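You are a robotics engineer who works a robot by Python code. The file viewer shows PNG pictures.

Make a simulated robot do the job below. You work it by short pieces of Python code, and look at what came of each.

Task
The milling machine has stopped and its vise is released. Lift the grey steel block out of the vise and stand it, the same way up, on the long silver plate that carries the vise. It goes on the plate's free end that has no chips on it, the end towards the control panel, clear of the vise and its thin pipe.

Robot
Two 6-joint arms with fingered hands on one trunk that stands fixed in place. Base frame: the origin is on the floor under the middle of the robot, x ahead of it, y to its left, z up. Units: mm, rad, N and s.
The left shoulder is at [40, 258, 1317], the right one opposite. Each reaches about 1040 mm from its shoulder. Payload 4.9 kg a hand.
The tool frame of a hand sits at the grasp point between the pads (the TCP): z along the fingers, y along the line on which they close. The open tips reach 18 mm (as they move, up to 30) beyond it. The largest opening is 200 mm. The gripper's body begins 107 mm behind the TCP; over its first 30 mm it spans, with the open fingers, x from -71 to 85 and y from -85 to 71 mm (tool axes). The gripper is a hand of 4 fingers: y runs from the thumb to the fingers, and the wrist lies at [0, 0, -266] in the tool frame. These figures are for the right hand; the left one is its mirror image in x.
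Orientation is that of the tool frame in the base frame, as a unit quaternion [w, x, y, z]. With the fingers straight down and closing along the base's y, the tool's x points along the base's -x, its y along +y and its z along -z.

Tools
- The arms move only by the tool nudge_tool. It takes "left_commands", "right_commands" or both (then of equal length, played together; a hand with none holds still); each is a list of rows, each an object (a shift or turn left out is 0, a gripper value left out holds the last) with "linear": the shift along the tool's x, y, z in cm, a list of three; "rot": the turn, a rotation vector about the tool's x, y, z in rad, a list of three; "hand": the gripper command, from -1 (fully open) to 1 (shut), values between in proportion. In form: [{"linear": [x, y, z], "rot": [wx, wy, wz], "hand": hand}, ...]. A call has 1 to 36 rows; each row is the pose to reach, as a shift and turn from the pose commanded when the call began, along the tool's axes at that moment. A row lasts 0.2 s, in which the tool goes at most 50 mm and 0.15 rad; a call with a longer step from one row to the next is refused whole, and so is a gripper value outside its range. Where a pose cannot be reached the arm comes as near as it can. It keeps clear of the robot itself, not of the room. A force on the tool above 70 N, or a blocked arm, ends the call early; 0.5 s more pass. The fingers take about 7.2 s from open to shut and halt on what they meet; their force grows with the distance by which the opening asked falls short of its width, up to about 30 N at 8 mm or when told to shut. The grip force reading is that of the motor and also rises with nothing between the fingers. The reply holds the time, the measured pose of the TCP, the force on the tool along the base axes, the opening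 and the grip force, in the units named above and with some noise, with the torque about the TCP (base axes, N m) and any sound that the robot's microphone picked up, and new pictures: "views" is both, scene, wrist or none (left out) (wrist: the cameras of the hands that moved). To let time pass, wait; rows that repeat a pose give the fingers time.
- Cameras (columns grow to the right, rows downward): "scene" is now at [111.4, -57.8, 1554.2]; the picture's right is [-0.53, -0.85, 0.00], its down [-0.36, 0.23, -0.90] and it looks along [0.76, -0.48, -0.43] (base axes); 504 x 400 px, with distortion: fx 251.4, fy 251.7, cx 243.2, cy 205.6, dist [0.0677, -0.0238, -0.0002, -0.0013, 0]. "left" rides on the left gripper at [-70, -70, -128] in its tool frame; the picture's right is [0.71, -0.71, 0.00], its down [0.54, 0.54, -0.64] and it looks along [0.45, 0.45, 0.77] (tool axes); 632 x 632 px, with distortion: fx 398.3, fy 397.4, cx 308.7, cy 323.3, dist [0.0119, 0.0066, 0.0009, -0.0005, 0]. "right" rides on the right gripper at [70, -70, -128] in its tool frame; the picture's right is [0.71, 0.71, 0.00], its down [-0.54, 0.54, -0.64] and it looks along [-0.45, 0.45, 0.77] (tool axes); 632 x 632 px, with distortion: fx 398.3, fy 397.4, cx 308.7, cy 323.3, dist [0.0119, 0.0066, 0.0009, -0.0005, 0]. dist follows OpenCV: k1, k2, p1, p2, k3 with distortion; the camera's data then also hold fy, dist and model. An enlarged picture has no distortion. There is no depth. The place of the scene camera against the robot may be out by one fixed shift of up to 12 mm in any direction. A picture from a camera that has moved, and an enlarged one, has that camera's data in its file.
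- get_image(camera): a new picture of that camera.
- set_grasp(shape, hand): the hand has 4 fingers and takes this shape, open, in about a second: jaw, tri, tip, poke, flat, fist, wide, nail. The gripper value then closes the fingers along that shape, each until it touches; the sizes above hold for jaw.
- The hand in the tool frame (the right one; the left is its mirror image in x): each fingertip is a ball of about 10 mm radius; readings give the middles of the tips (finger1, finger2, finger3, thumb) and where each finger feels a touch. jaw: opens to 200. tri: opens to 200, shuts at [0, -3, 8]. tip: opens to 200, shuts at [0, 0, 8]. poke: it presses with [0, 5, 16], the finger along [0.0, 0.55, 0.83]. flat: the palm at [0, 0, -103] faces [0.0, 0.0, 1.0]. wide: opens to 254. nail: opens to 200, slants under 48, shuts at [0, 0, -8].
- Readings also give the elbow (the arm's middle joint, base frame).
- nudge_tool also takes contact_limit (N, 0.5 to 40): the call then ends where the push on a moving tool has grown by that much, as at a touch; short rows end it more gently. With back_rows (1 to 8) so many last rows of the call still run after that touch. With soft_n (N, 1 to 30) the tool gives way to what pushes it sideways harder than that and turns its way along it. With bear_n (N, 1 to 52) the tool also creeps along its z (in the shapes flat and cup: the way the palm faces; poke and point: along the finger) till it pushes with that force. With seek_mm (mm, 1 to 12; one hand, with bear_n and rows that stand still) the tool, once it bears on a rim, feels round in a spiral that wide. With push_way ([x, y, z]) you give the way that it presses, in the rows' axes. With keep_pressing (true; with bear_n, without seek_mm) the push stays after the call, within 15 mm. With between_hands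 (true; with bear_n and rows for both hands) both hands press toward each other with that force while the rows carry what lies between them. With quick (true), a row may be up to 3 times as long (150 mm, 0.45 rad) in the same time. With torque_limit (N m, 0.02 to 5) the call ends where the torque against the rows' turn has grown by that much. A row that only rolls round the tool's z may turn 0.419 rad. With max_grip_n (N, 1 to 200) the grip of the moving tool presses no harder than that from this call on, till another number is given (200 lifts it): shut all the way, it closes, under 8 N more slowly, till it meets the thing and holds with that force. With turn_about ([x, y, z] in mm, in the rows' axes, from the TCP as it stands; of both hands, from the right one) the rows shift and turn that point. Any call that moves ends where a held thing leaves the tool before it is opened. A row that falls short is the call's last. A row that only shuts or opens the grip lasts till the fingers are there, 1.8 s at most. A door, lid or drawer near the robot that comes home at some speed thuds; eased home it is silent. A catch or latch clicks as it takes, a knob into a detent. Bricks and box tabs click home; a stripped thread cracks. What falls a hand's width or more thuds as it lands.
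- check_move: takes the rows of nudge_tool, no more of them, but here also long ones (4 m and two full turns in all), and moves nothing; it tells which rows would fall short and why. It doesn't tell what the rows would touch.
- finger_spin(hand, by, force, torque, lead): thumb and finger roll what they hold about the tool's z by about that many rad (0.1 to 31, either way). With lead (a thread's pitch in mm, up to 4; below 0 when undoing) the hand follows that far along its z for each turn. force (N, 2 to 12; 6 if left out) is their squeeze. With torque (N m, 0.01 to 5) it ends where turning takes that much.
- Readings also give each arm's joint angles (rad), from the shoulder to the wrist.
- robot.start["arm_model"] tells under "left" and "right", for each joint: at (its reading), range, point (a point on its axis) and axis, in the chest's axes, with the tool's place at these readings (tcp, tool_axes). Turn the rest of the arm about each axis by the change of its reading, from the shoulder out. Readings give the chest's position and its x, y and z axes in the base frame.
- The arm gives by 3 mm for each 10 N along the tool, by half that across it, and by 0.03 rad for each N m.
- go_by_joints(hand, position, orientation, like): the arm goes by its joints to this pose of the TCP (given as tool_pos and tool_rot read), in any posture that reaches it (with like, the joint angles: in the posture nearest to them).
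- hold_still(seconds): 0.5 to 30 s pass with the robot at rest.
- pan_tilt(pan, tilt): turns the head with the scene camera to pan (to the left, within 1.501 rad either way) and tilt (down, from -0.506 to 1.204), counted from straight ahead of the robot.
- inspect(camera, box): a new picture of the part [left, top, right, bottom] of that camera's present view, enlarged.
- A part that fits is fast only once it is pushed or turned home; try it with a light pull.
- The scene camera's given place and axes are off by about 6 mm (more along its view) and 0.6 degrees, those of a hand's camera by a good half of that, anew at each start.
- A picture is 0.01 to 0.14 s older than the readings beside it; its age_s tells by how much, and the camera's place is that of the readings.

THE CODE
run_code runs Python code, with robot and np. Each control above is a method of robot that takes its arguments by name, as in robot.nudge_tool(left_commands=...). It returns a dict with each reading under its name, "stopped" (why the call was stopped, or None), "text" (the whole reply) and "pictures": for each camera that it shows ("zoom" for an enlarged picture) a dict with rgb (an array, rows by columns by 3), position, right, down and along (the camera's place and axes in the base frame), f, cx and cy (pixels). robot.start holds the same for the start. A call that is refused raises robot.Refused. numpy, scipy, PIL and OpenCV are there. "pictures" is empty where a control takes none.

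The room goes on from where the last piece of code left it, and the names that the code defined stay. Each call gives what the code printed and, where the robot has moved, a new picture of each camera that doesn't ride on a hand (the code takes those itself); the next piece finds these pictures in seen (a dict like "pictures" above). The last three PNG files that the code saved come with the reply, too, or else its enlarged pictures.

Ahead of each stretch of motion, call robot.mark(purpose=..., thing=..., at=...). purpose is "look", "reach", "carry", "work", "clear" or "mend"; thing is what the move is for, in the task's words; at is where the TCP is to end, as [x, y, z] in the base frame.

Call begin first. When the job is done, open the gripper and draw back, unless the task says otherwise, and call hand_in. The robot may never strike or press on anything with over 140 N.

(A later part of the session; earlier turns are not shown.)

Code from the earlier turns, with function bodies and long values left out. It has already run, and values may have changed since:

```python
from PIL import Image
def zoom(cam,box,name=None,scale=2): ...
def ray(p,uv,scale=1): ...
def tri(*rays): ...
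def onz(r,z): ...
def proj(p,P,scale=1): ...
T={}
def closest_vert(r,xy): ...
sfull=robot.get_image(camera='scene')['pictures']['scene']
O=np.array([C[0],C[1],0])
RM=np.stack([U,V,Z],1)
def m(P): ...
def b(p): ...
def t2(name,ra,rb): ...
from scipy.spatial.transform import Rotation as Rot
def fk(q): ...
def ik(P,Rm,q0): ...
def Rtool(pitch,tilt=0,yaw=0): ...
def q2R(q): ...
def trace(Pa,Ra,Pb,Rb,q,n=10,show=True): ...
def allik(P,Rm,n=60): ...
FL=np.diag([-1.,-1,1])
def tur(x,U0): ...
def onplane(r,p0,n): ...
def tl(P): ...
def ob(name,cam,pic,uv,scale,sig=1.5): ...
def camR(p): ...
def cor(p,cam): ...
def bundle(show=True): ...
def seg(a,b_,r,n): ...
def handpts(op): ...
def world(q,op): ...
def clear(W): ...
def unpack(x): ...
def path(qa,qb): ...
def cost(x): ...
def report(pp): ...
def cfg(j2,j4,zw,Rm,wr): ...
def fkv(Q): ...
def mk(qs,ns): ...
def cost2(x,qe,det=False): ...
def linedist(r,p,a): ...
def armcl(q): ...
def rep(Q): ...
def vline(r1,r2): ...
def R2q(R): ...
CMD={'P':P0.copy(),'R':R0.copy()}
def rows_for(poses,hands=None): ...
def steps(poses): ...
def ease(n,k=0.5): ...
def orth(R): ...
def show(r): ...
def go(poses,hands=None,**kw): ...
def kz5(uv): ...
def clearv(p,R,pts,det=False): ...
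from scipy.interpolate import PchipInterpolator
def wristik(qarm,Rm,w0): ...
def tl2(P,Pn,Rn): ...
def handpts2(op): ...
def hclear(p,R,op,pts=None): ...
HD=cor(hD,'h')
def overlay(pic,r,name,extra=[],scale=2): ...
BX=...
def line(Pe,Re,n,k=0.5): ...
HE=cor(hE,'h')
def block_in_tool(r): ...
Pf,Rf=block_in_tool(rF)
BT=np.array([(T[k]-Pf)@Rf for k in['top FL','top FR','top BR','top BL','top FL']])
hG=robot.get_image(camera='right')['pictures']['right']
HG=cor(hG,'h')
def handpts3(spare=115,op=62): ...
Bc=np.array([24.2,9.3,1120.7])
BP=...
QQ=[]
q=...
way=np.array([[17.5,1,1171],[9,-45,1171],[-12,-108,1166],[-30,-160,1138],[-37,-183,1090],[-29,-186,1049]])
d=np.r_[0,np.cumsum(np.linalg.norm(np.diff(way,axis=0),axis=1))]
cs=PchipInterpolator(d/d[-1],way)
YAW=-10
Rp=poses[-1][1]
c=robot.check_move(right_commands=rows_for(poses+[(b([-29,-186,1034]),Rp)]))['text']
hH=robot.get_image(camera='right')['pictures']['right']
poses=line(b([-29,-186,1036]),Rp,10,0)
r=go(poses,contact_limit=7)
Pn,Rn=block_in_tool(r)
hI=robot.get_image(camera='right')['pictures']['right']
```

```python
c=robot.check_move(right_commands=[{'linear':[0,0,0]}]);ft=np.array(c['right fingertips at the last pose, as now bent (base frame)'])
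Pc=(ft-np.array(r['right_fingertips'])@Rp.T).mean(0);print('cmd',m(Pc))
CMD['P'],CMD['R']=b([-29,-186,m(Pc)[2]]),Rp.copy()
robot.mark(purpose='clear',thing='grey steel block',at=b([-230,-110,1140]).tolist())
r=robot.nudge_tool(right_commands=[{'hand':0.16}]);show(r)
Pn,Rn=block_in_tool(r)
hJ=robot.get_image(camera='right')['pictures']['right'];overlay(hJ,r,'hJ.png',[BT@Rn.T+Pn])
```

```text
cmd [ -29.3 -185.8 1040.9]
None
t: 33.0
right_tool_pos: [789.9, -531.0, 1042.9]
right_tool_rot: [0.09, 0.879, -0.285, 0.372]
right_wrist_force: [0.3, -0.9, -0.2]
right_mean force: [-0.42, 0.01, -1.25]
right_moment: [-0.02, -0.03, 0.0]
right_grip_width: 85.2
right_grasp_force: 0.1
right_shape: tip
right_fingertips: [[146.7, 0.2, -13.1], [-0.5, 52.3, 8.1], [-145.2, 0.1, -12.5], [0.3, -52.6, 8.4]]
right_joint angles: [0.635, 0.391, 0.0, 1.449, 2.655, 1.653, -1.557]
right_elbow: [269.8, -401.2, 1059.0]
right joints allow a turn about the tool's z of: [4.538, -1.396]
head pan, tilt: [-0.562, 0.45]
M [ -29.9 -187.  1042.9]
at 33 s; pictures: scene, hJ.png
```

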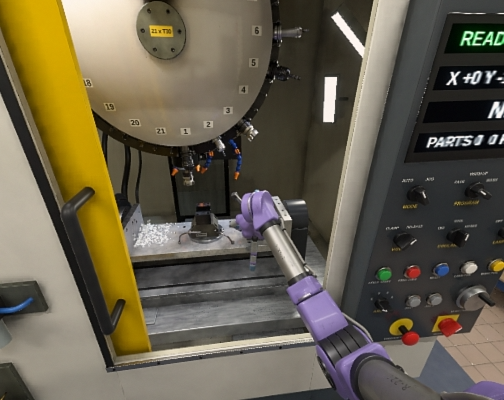

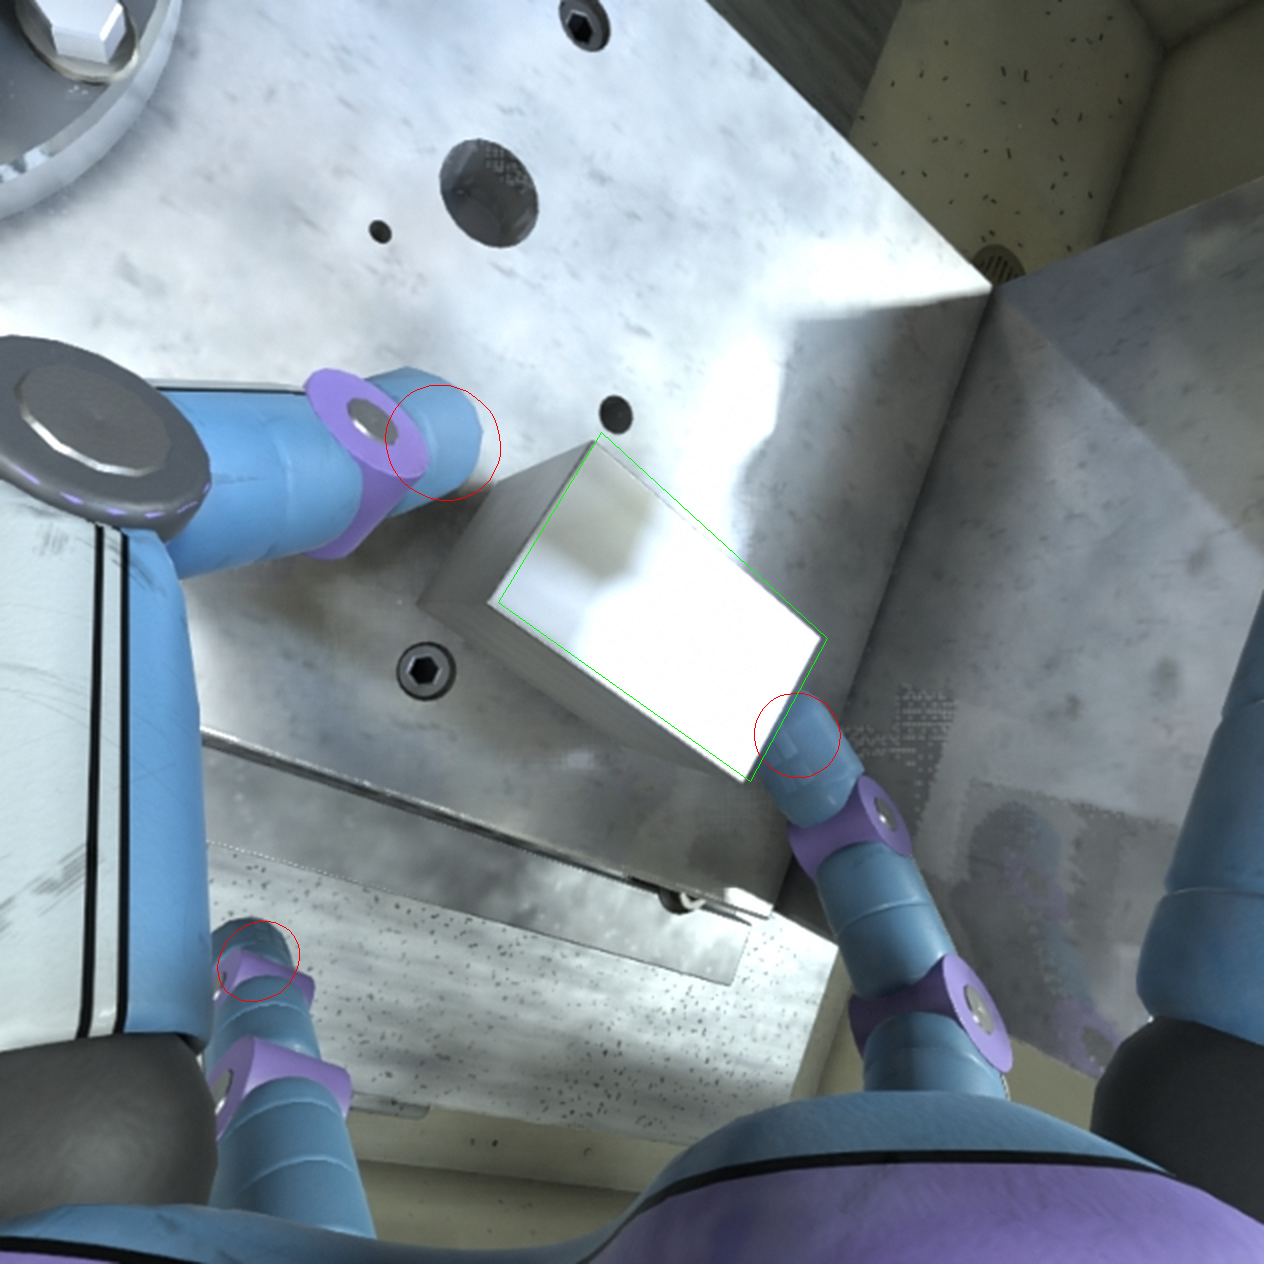

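```python
p0=m(CMD['P']);zt=Rp[:,2]@RM
way=np.array([p0,p0-45*zt,[-110,-150,1110],[-215,-45,1135]])
d=np.r_[0,np.cumsum(np.linalg.norm(np.diff(way,axis=0),axis=1))];cs=PchipInterpolator(d/d[-1],way)
ss=np.minimum(ease(13,0.75),1)
poses=[(b(cs(s)),Rtool(45-5*s**2,3,-10+10*s**2)@FL) for s in ss]
hands=np.r_[np.full(6,0.16),np.linspace(0.16,-0.2,8)[1:]]
bc=m(Pn+Rn@((b(Bc)-Pf)@Rf));print(bc)
Rb_=Rot.from_euler('z',-10,degrees=True).as_matrix()
for (p,R),h in zip(poses,hands):
    hp=handpts3(145,100*(1-h));W=((hp[:,:3]@R.T+p-O)@RM-bc)@Rb_
    print(m(p),hclear(p,R,0,hp)[:2],'block',round((np.linalg.norm(np.maximum(np.abs(W)-[17.5,32.4,25.6],0),axis=1)-hp[:,3]).min()))
q=np.array(r['right_joint angles']);QQ=[]
for p,R in poses: q,e=ik(p,R,q);QQ.append(q)
rep(np.array(QQ)[5:])
c=robot.check_move(right_commands=rows_for(poses))['text'];assert c.startswith('every'),c
assert min(hclear(p,R,0,handpts3(145,100*(1-h)))[0][1] for (p,R),h in zip(poses,hands))>=5
robot.mark(purpose='clear',thing='grey steel block',at=poses[-1][0].tolist())
r=go(poses,hands)
hK=robot.get_image(camera='right')['pictures']['right'];Image.fromarray(hK['rgb']).resize((1264,1264),Image.LANCZOS).save('hK.png')
sK=zoom('scene',[170,170,310,280],'sK.png',2)
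pK=zoom('scene',[335,150,504,360],'pK.png',2)
```

```text
[ -26.4 -187.4 1026.6]
[ -33.  -185.9 1045.3] [('endpl', 8), ('pipe2', 15)] block 8
[ -39.3 -185.5 1052.1] [('endpl', 11), ('pipe2', 18)] block 9
[ -49.9 -184.1 1062.8] [('endpl', 16), ('pipe2', 25)] block 10
[ -65.6 -180.8 1077.1] [('endpl', 24), ('pipe2', 34)] block 20
[ -86.2 -168.9 1095. ] [('pipe2', 41), ('endpl', 43)] block 42
[-110.1 -149.9 1110. ] [('pipe2', 54), ('pipes', 61)] block 70
[-135.1 -129.4 1119.2] [('pipes', 71), ('pipe2', 73)] block 98
[-158.7 -107.5 1126.5] [('pipes', 91), ('pipe2', 95)] block 123
[-179.   -86.7 1131.3] [('pipes', 110), ('pipe2', 117)] block 144
[-194.4  -69.6 1133.7] [('pipes', 125), ('pipe2', 132)] block 160
[-204.8  -57.4 1134.7] [('pipes', 135), ('table', 137)] block 170
[-211.1  -49.9 1135. ] [('table', 137), ('pipes', 141)] block 176
[-215.  -45. 1135.] [('table', 137), ('pipe2', 144)] block 180
[ 0.58  0.35  1.77  2.46  1.99 -1.72] tcp [-110. -150. 1110.] z [ 0.72 -0.07 -0.69] y [-0.14 -0.99 -0.05] wr [-300. -132. 1295.] (50, 'endpl', 'hand', 'self', 236)
[ 0.56  0.29  1.85  2.38  2.05 -1.78] tcp [-135. -129. 1119.] z [ 0.73 -0.05 -0.69] y [-0.12 -0.99 -0.05] wr [-328. -116. 1302.] (80, 'endpl', 'hand', 'self', 218)
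[ 0.53  0.22  1.92  2.3   2.1  -1.85] tcp [-159. -108. 1126.] z [ 0.74 -0.03 -0.68] y [-0.09 -0.99 -0.05] wr [-354.  -99. 1306.] (107, 'vise', 'hand', 'self', 195)
[ 0.51  0.14  1.98  2.22  2.11 -1.91] tcp [-179.  -87. 1131.] z [ 0.75 -0.01 -0.67] y [-0.06 -1.   -0.05] wr [-377.  -84. 1308.] (122, 'turret', 'hand', 'self', 170)
[ 0.5   0.07  2.02  2.17  2.11 -1.95] tcp [-194.  -70. 1134.] z [ 0.75  0.01 -0.66] y [-0.04 -1.   -0.05] wr [-395.  -71. 1308.] (129, 'turret', 'hand', 'self', 147)
[ 0.48  0.01  2.04  2.13  2.1  -1.98] tcp [-205.  -57. 1135.] z [ 0.76  0.02 -0.65] y [-0.02 -1.   -0.05] wr [-407.  -63. 1307.] (132, 'table', 'hand', 'self', 128)
[ 0.47 -0.02  2.06  2.11  2.08 -2.  ] tcp [-211.  -50. 1135.] z [ 0.76  0.03 -0.64] y [-0.01 -1.   -0.05] wr [-414.  -57. 1306.] (124, 'doorL', 'hand', 'self', 116)
[ 0.47 -0.05  2.06  2.1   2.07 -2.  ] tcp [-215.  -45. 1135.] z [ 0.77  0.03 -0.64] y [-0.   -1.   -0.05] wr [-418.  -54. 1306.] (118, 'doorL', 'hand', 'self', 108)
None
t: 36.1
right_tool_pos: [678.8, -325.1, 1135.0]
right_tool_rot: [0.067, 0.884, -0.203, 0.417]
right_wrist_force: [0.1, -0.9, 0.0]
right_moment: [0.02, -0.01, -0.01]
right_grip_width: 119.6
right_grasp_force: 0.1
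right_shape: tip
right_fingertips: [[144.3, 0.7, -11.6], [0.2, 70.0, 8.0], [-146.1, 0.5, -12.9], [-0.1, -69.3, 8.6]]
right_joint angles: [0.464, -0.047, 0.0, 2.07, 2.096, 2.082, -2.016]
right_elbow: [236.1, -243.6, 998.2]
right joints allow a turn about the tool's z of: [4.887, -0.873]
head pan, tilt: [-0.562, 0.45]
M [-216.7  -46.2 1135. ]
err [-2.061 -0.337  0.   ] [ 0.001 -0.002 -0.003]
{'position': array([ 111.4,  -57.7, 1553.6]), 'right': array([-0.533, -0.846, -0.   ]), 'down': array([-0.368,  0.232, -0.9  ]), 'along': array([ 0.762, -0.479, -0.435]), 'f': 909.3, 'cx': 263.0, 'cy': 128.2, 'age_s': 0.045} (396, 504, 3)
{'position': array([ 111.4,  -57.7, 1553.6]), 'right': array([-0.533, -0.846, -0.   ]), 'down': array([-0.368,  0.232, -0.9  ]), 'along': array([ 0.762, -0.479, -0.435]), 'f': 484.5, 'cx': 12.7, 'cy': 105.7, 'age_s': 0.045} (396, 504, 3)
at 36 s; pictures: scene, hK.png, sK.png, pK.png
```

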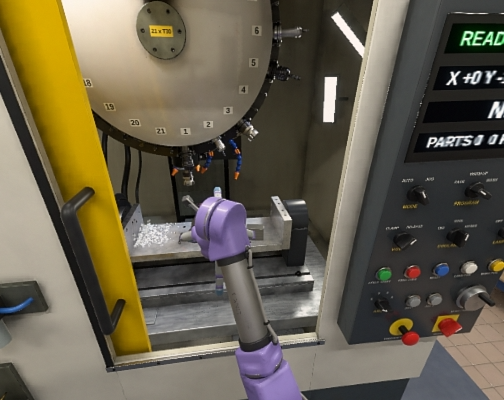

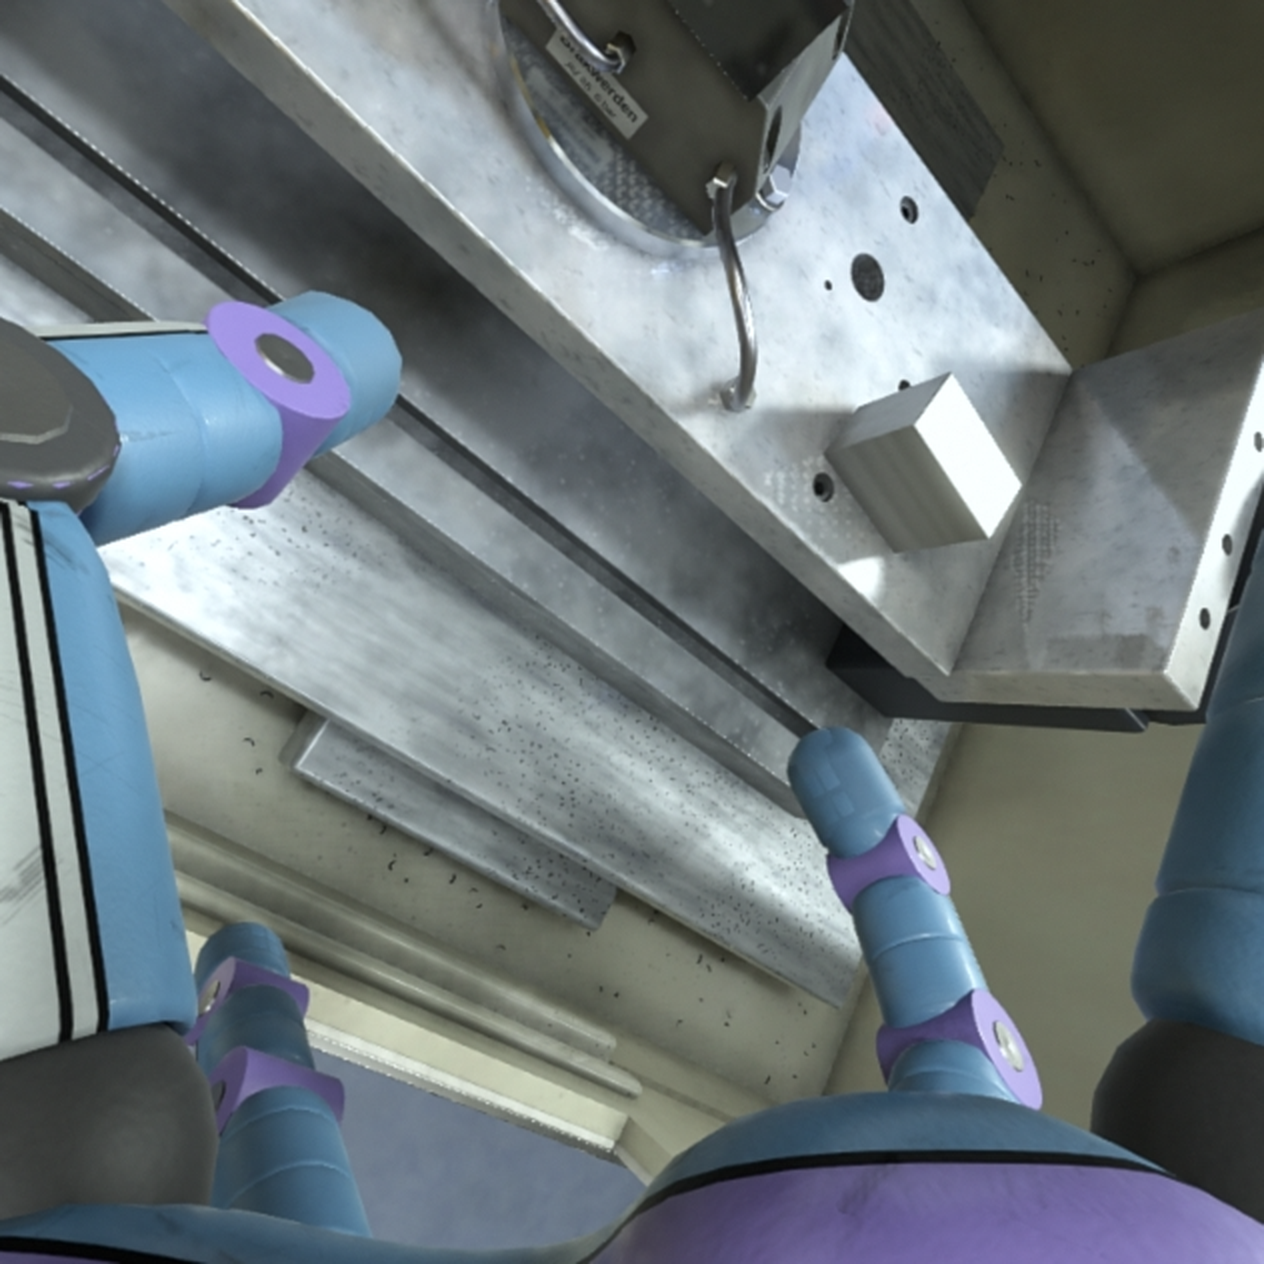

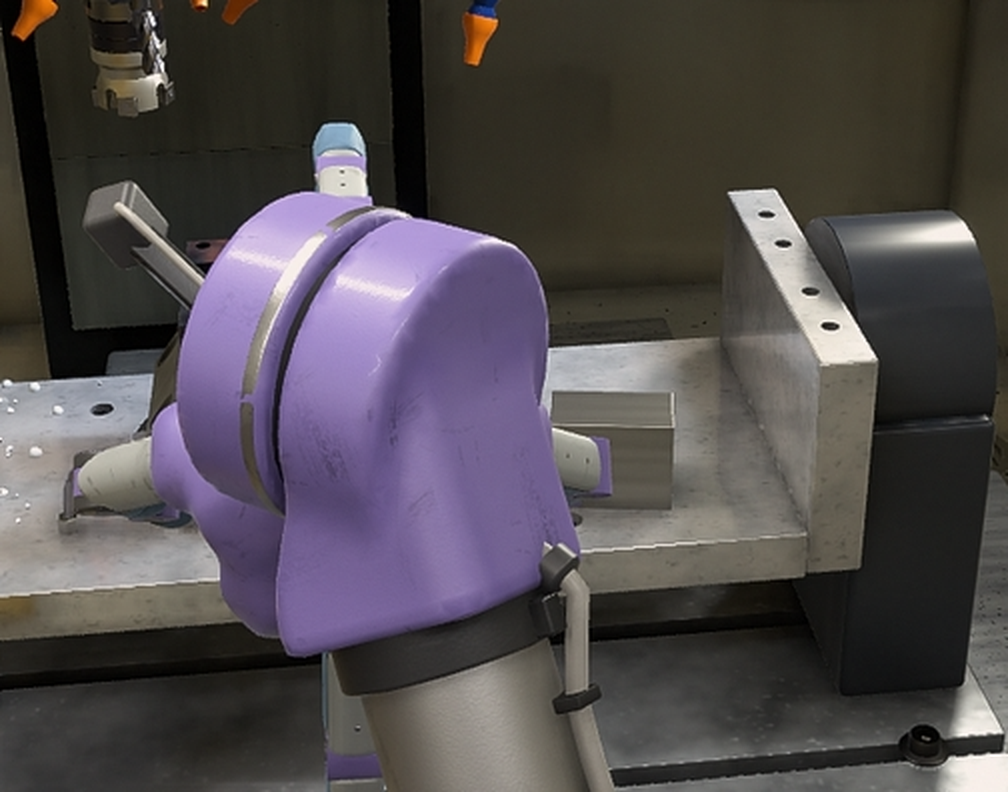

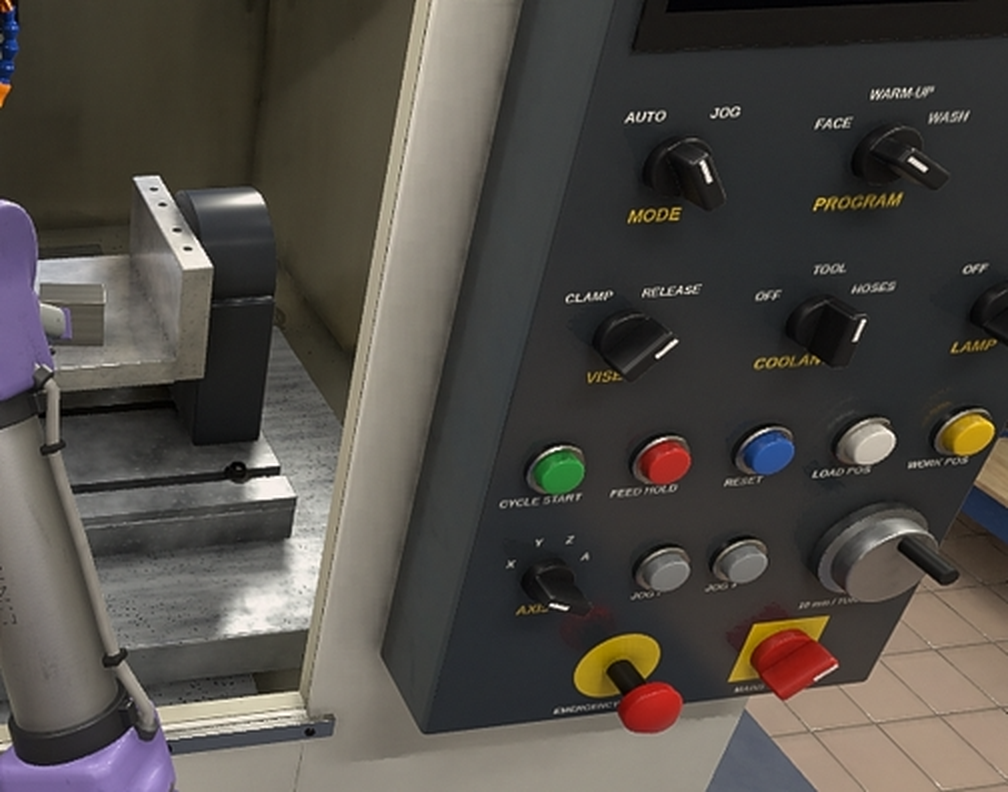

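```python
HK=cor(hK,'h');HJ=cor(hJ,'h')
for k,a_,b_ in [('FL',(914,424),(489,603)),('FR',(988,538),(742,782)),('BR',(1021,485),(822,637)),('BL',(950,373),(595,440))]: t2('final '+k,ray(HK,a_,2),ray(HJ,b_,2))
cs_=np.array([m(T['final '+k]) for k in('FL','FR','BR','BL')])
print('to pipe nut',np.linalg.norm(cs_[:,:2]-m(T['pipe nut'])[:2],axis=1).min()-8,'to vise base',np.linalg.norm(cs_[:,:2]-[24,12],axis=1).min()-82,'to front edge',cs_[:,0].min()+81,'to bracket',cs_[:,1].min()+284)
```

```text
final FL [ 795.8 -494.8 1054. ] M [ -39.6 -151.6 1054. ] [0.9, 0.9]
final FR [ 759.6 -548.2 1052.5] M [ -50.3 -215.2 1052.5] [1.0, 1.0]
final BR [ 788.5 -568.5 1052.8] M [ -15.5 -221.7 1052.8] [0.9, 0.9]
final BL [ 824.5 -515.  1053.4] M [  -5.1 -158.  1053.4] [1.0, 1.0]
to pipe nut 46.93605373522928 to vise base 90.47263551068036 to front edge 30.700000000000003 to bracket 62.30000000000001
at 36 s; pictures: none, as the robot has not moved
```

Request:
hand_in()

```text
Handed in.
```

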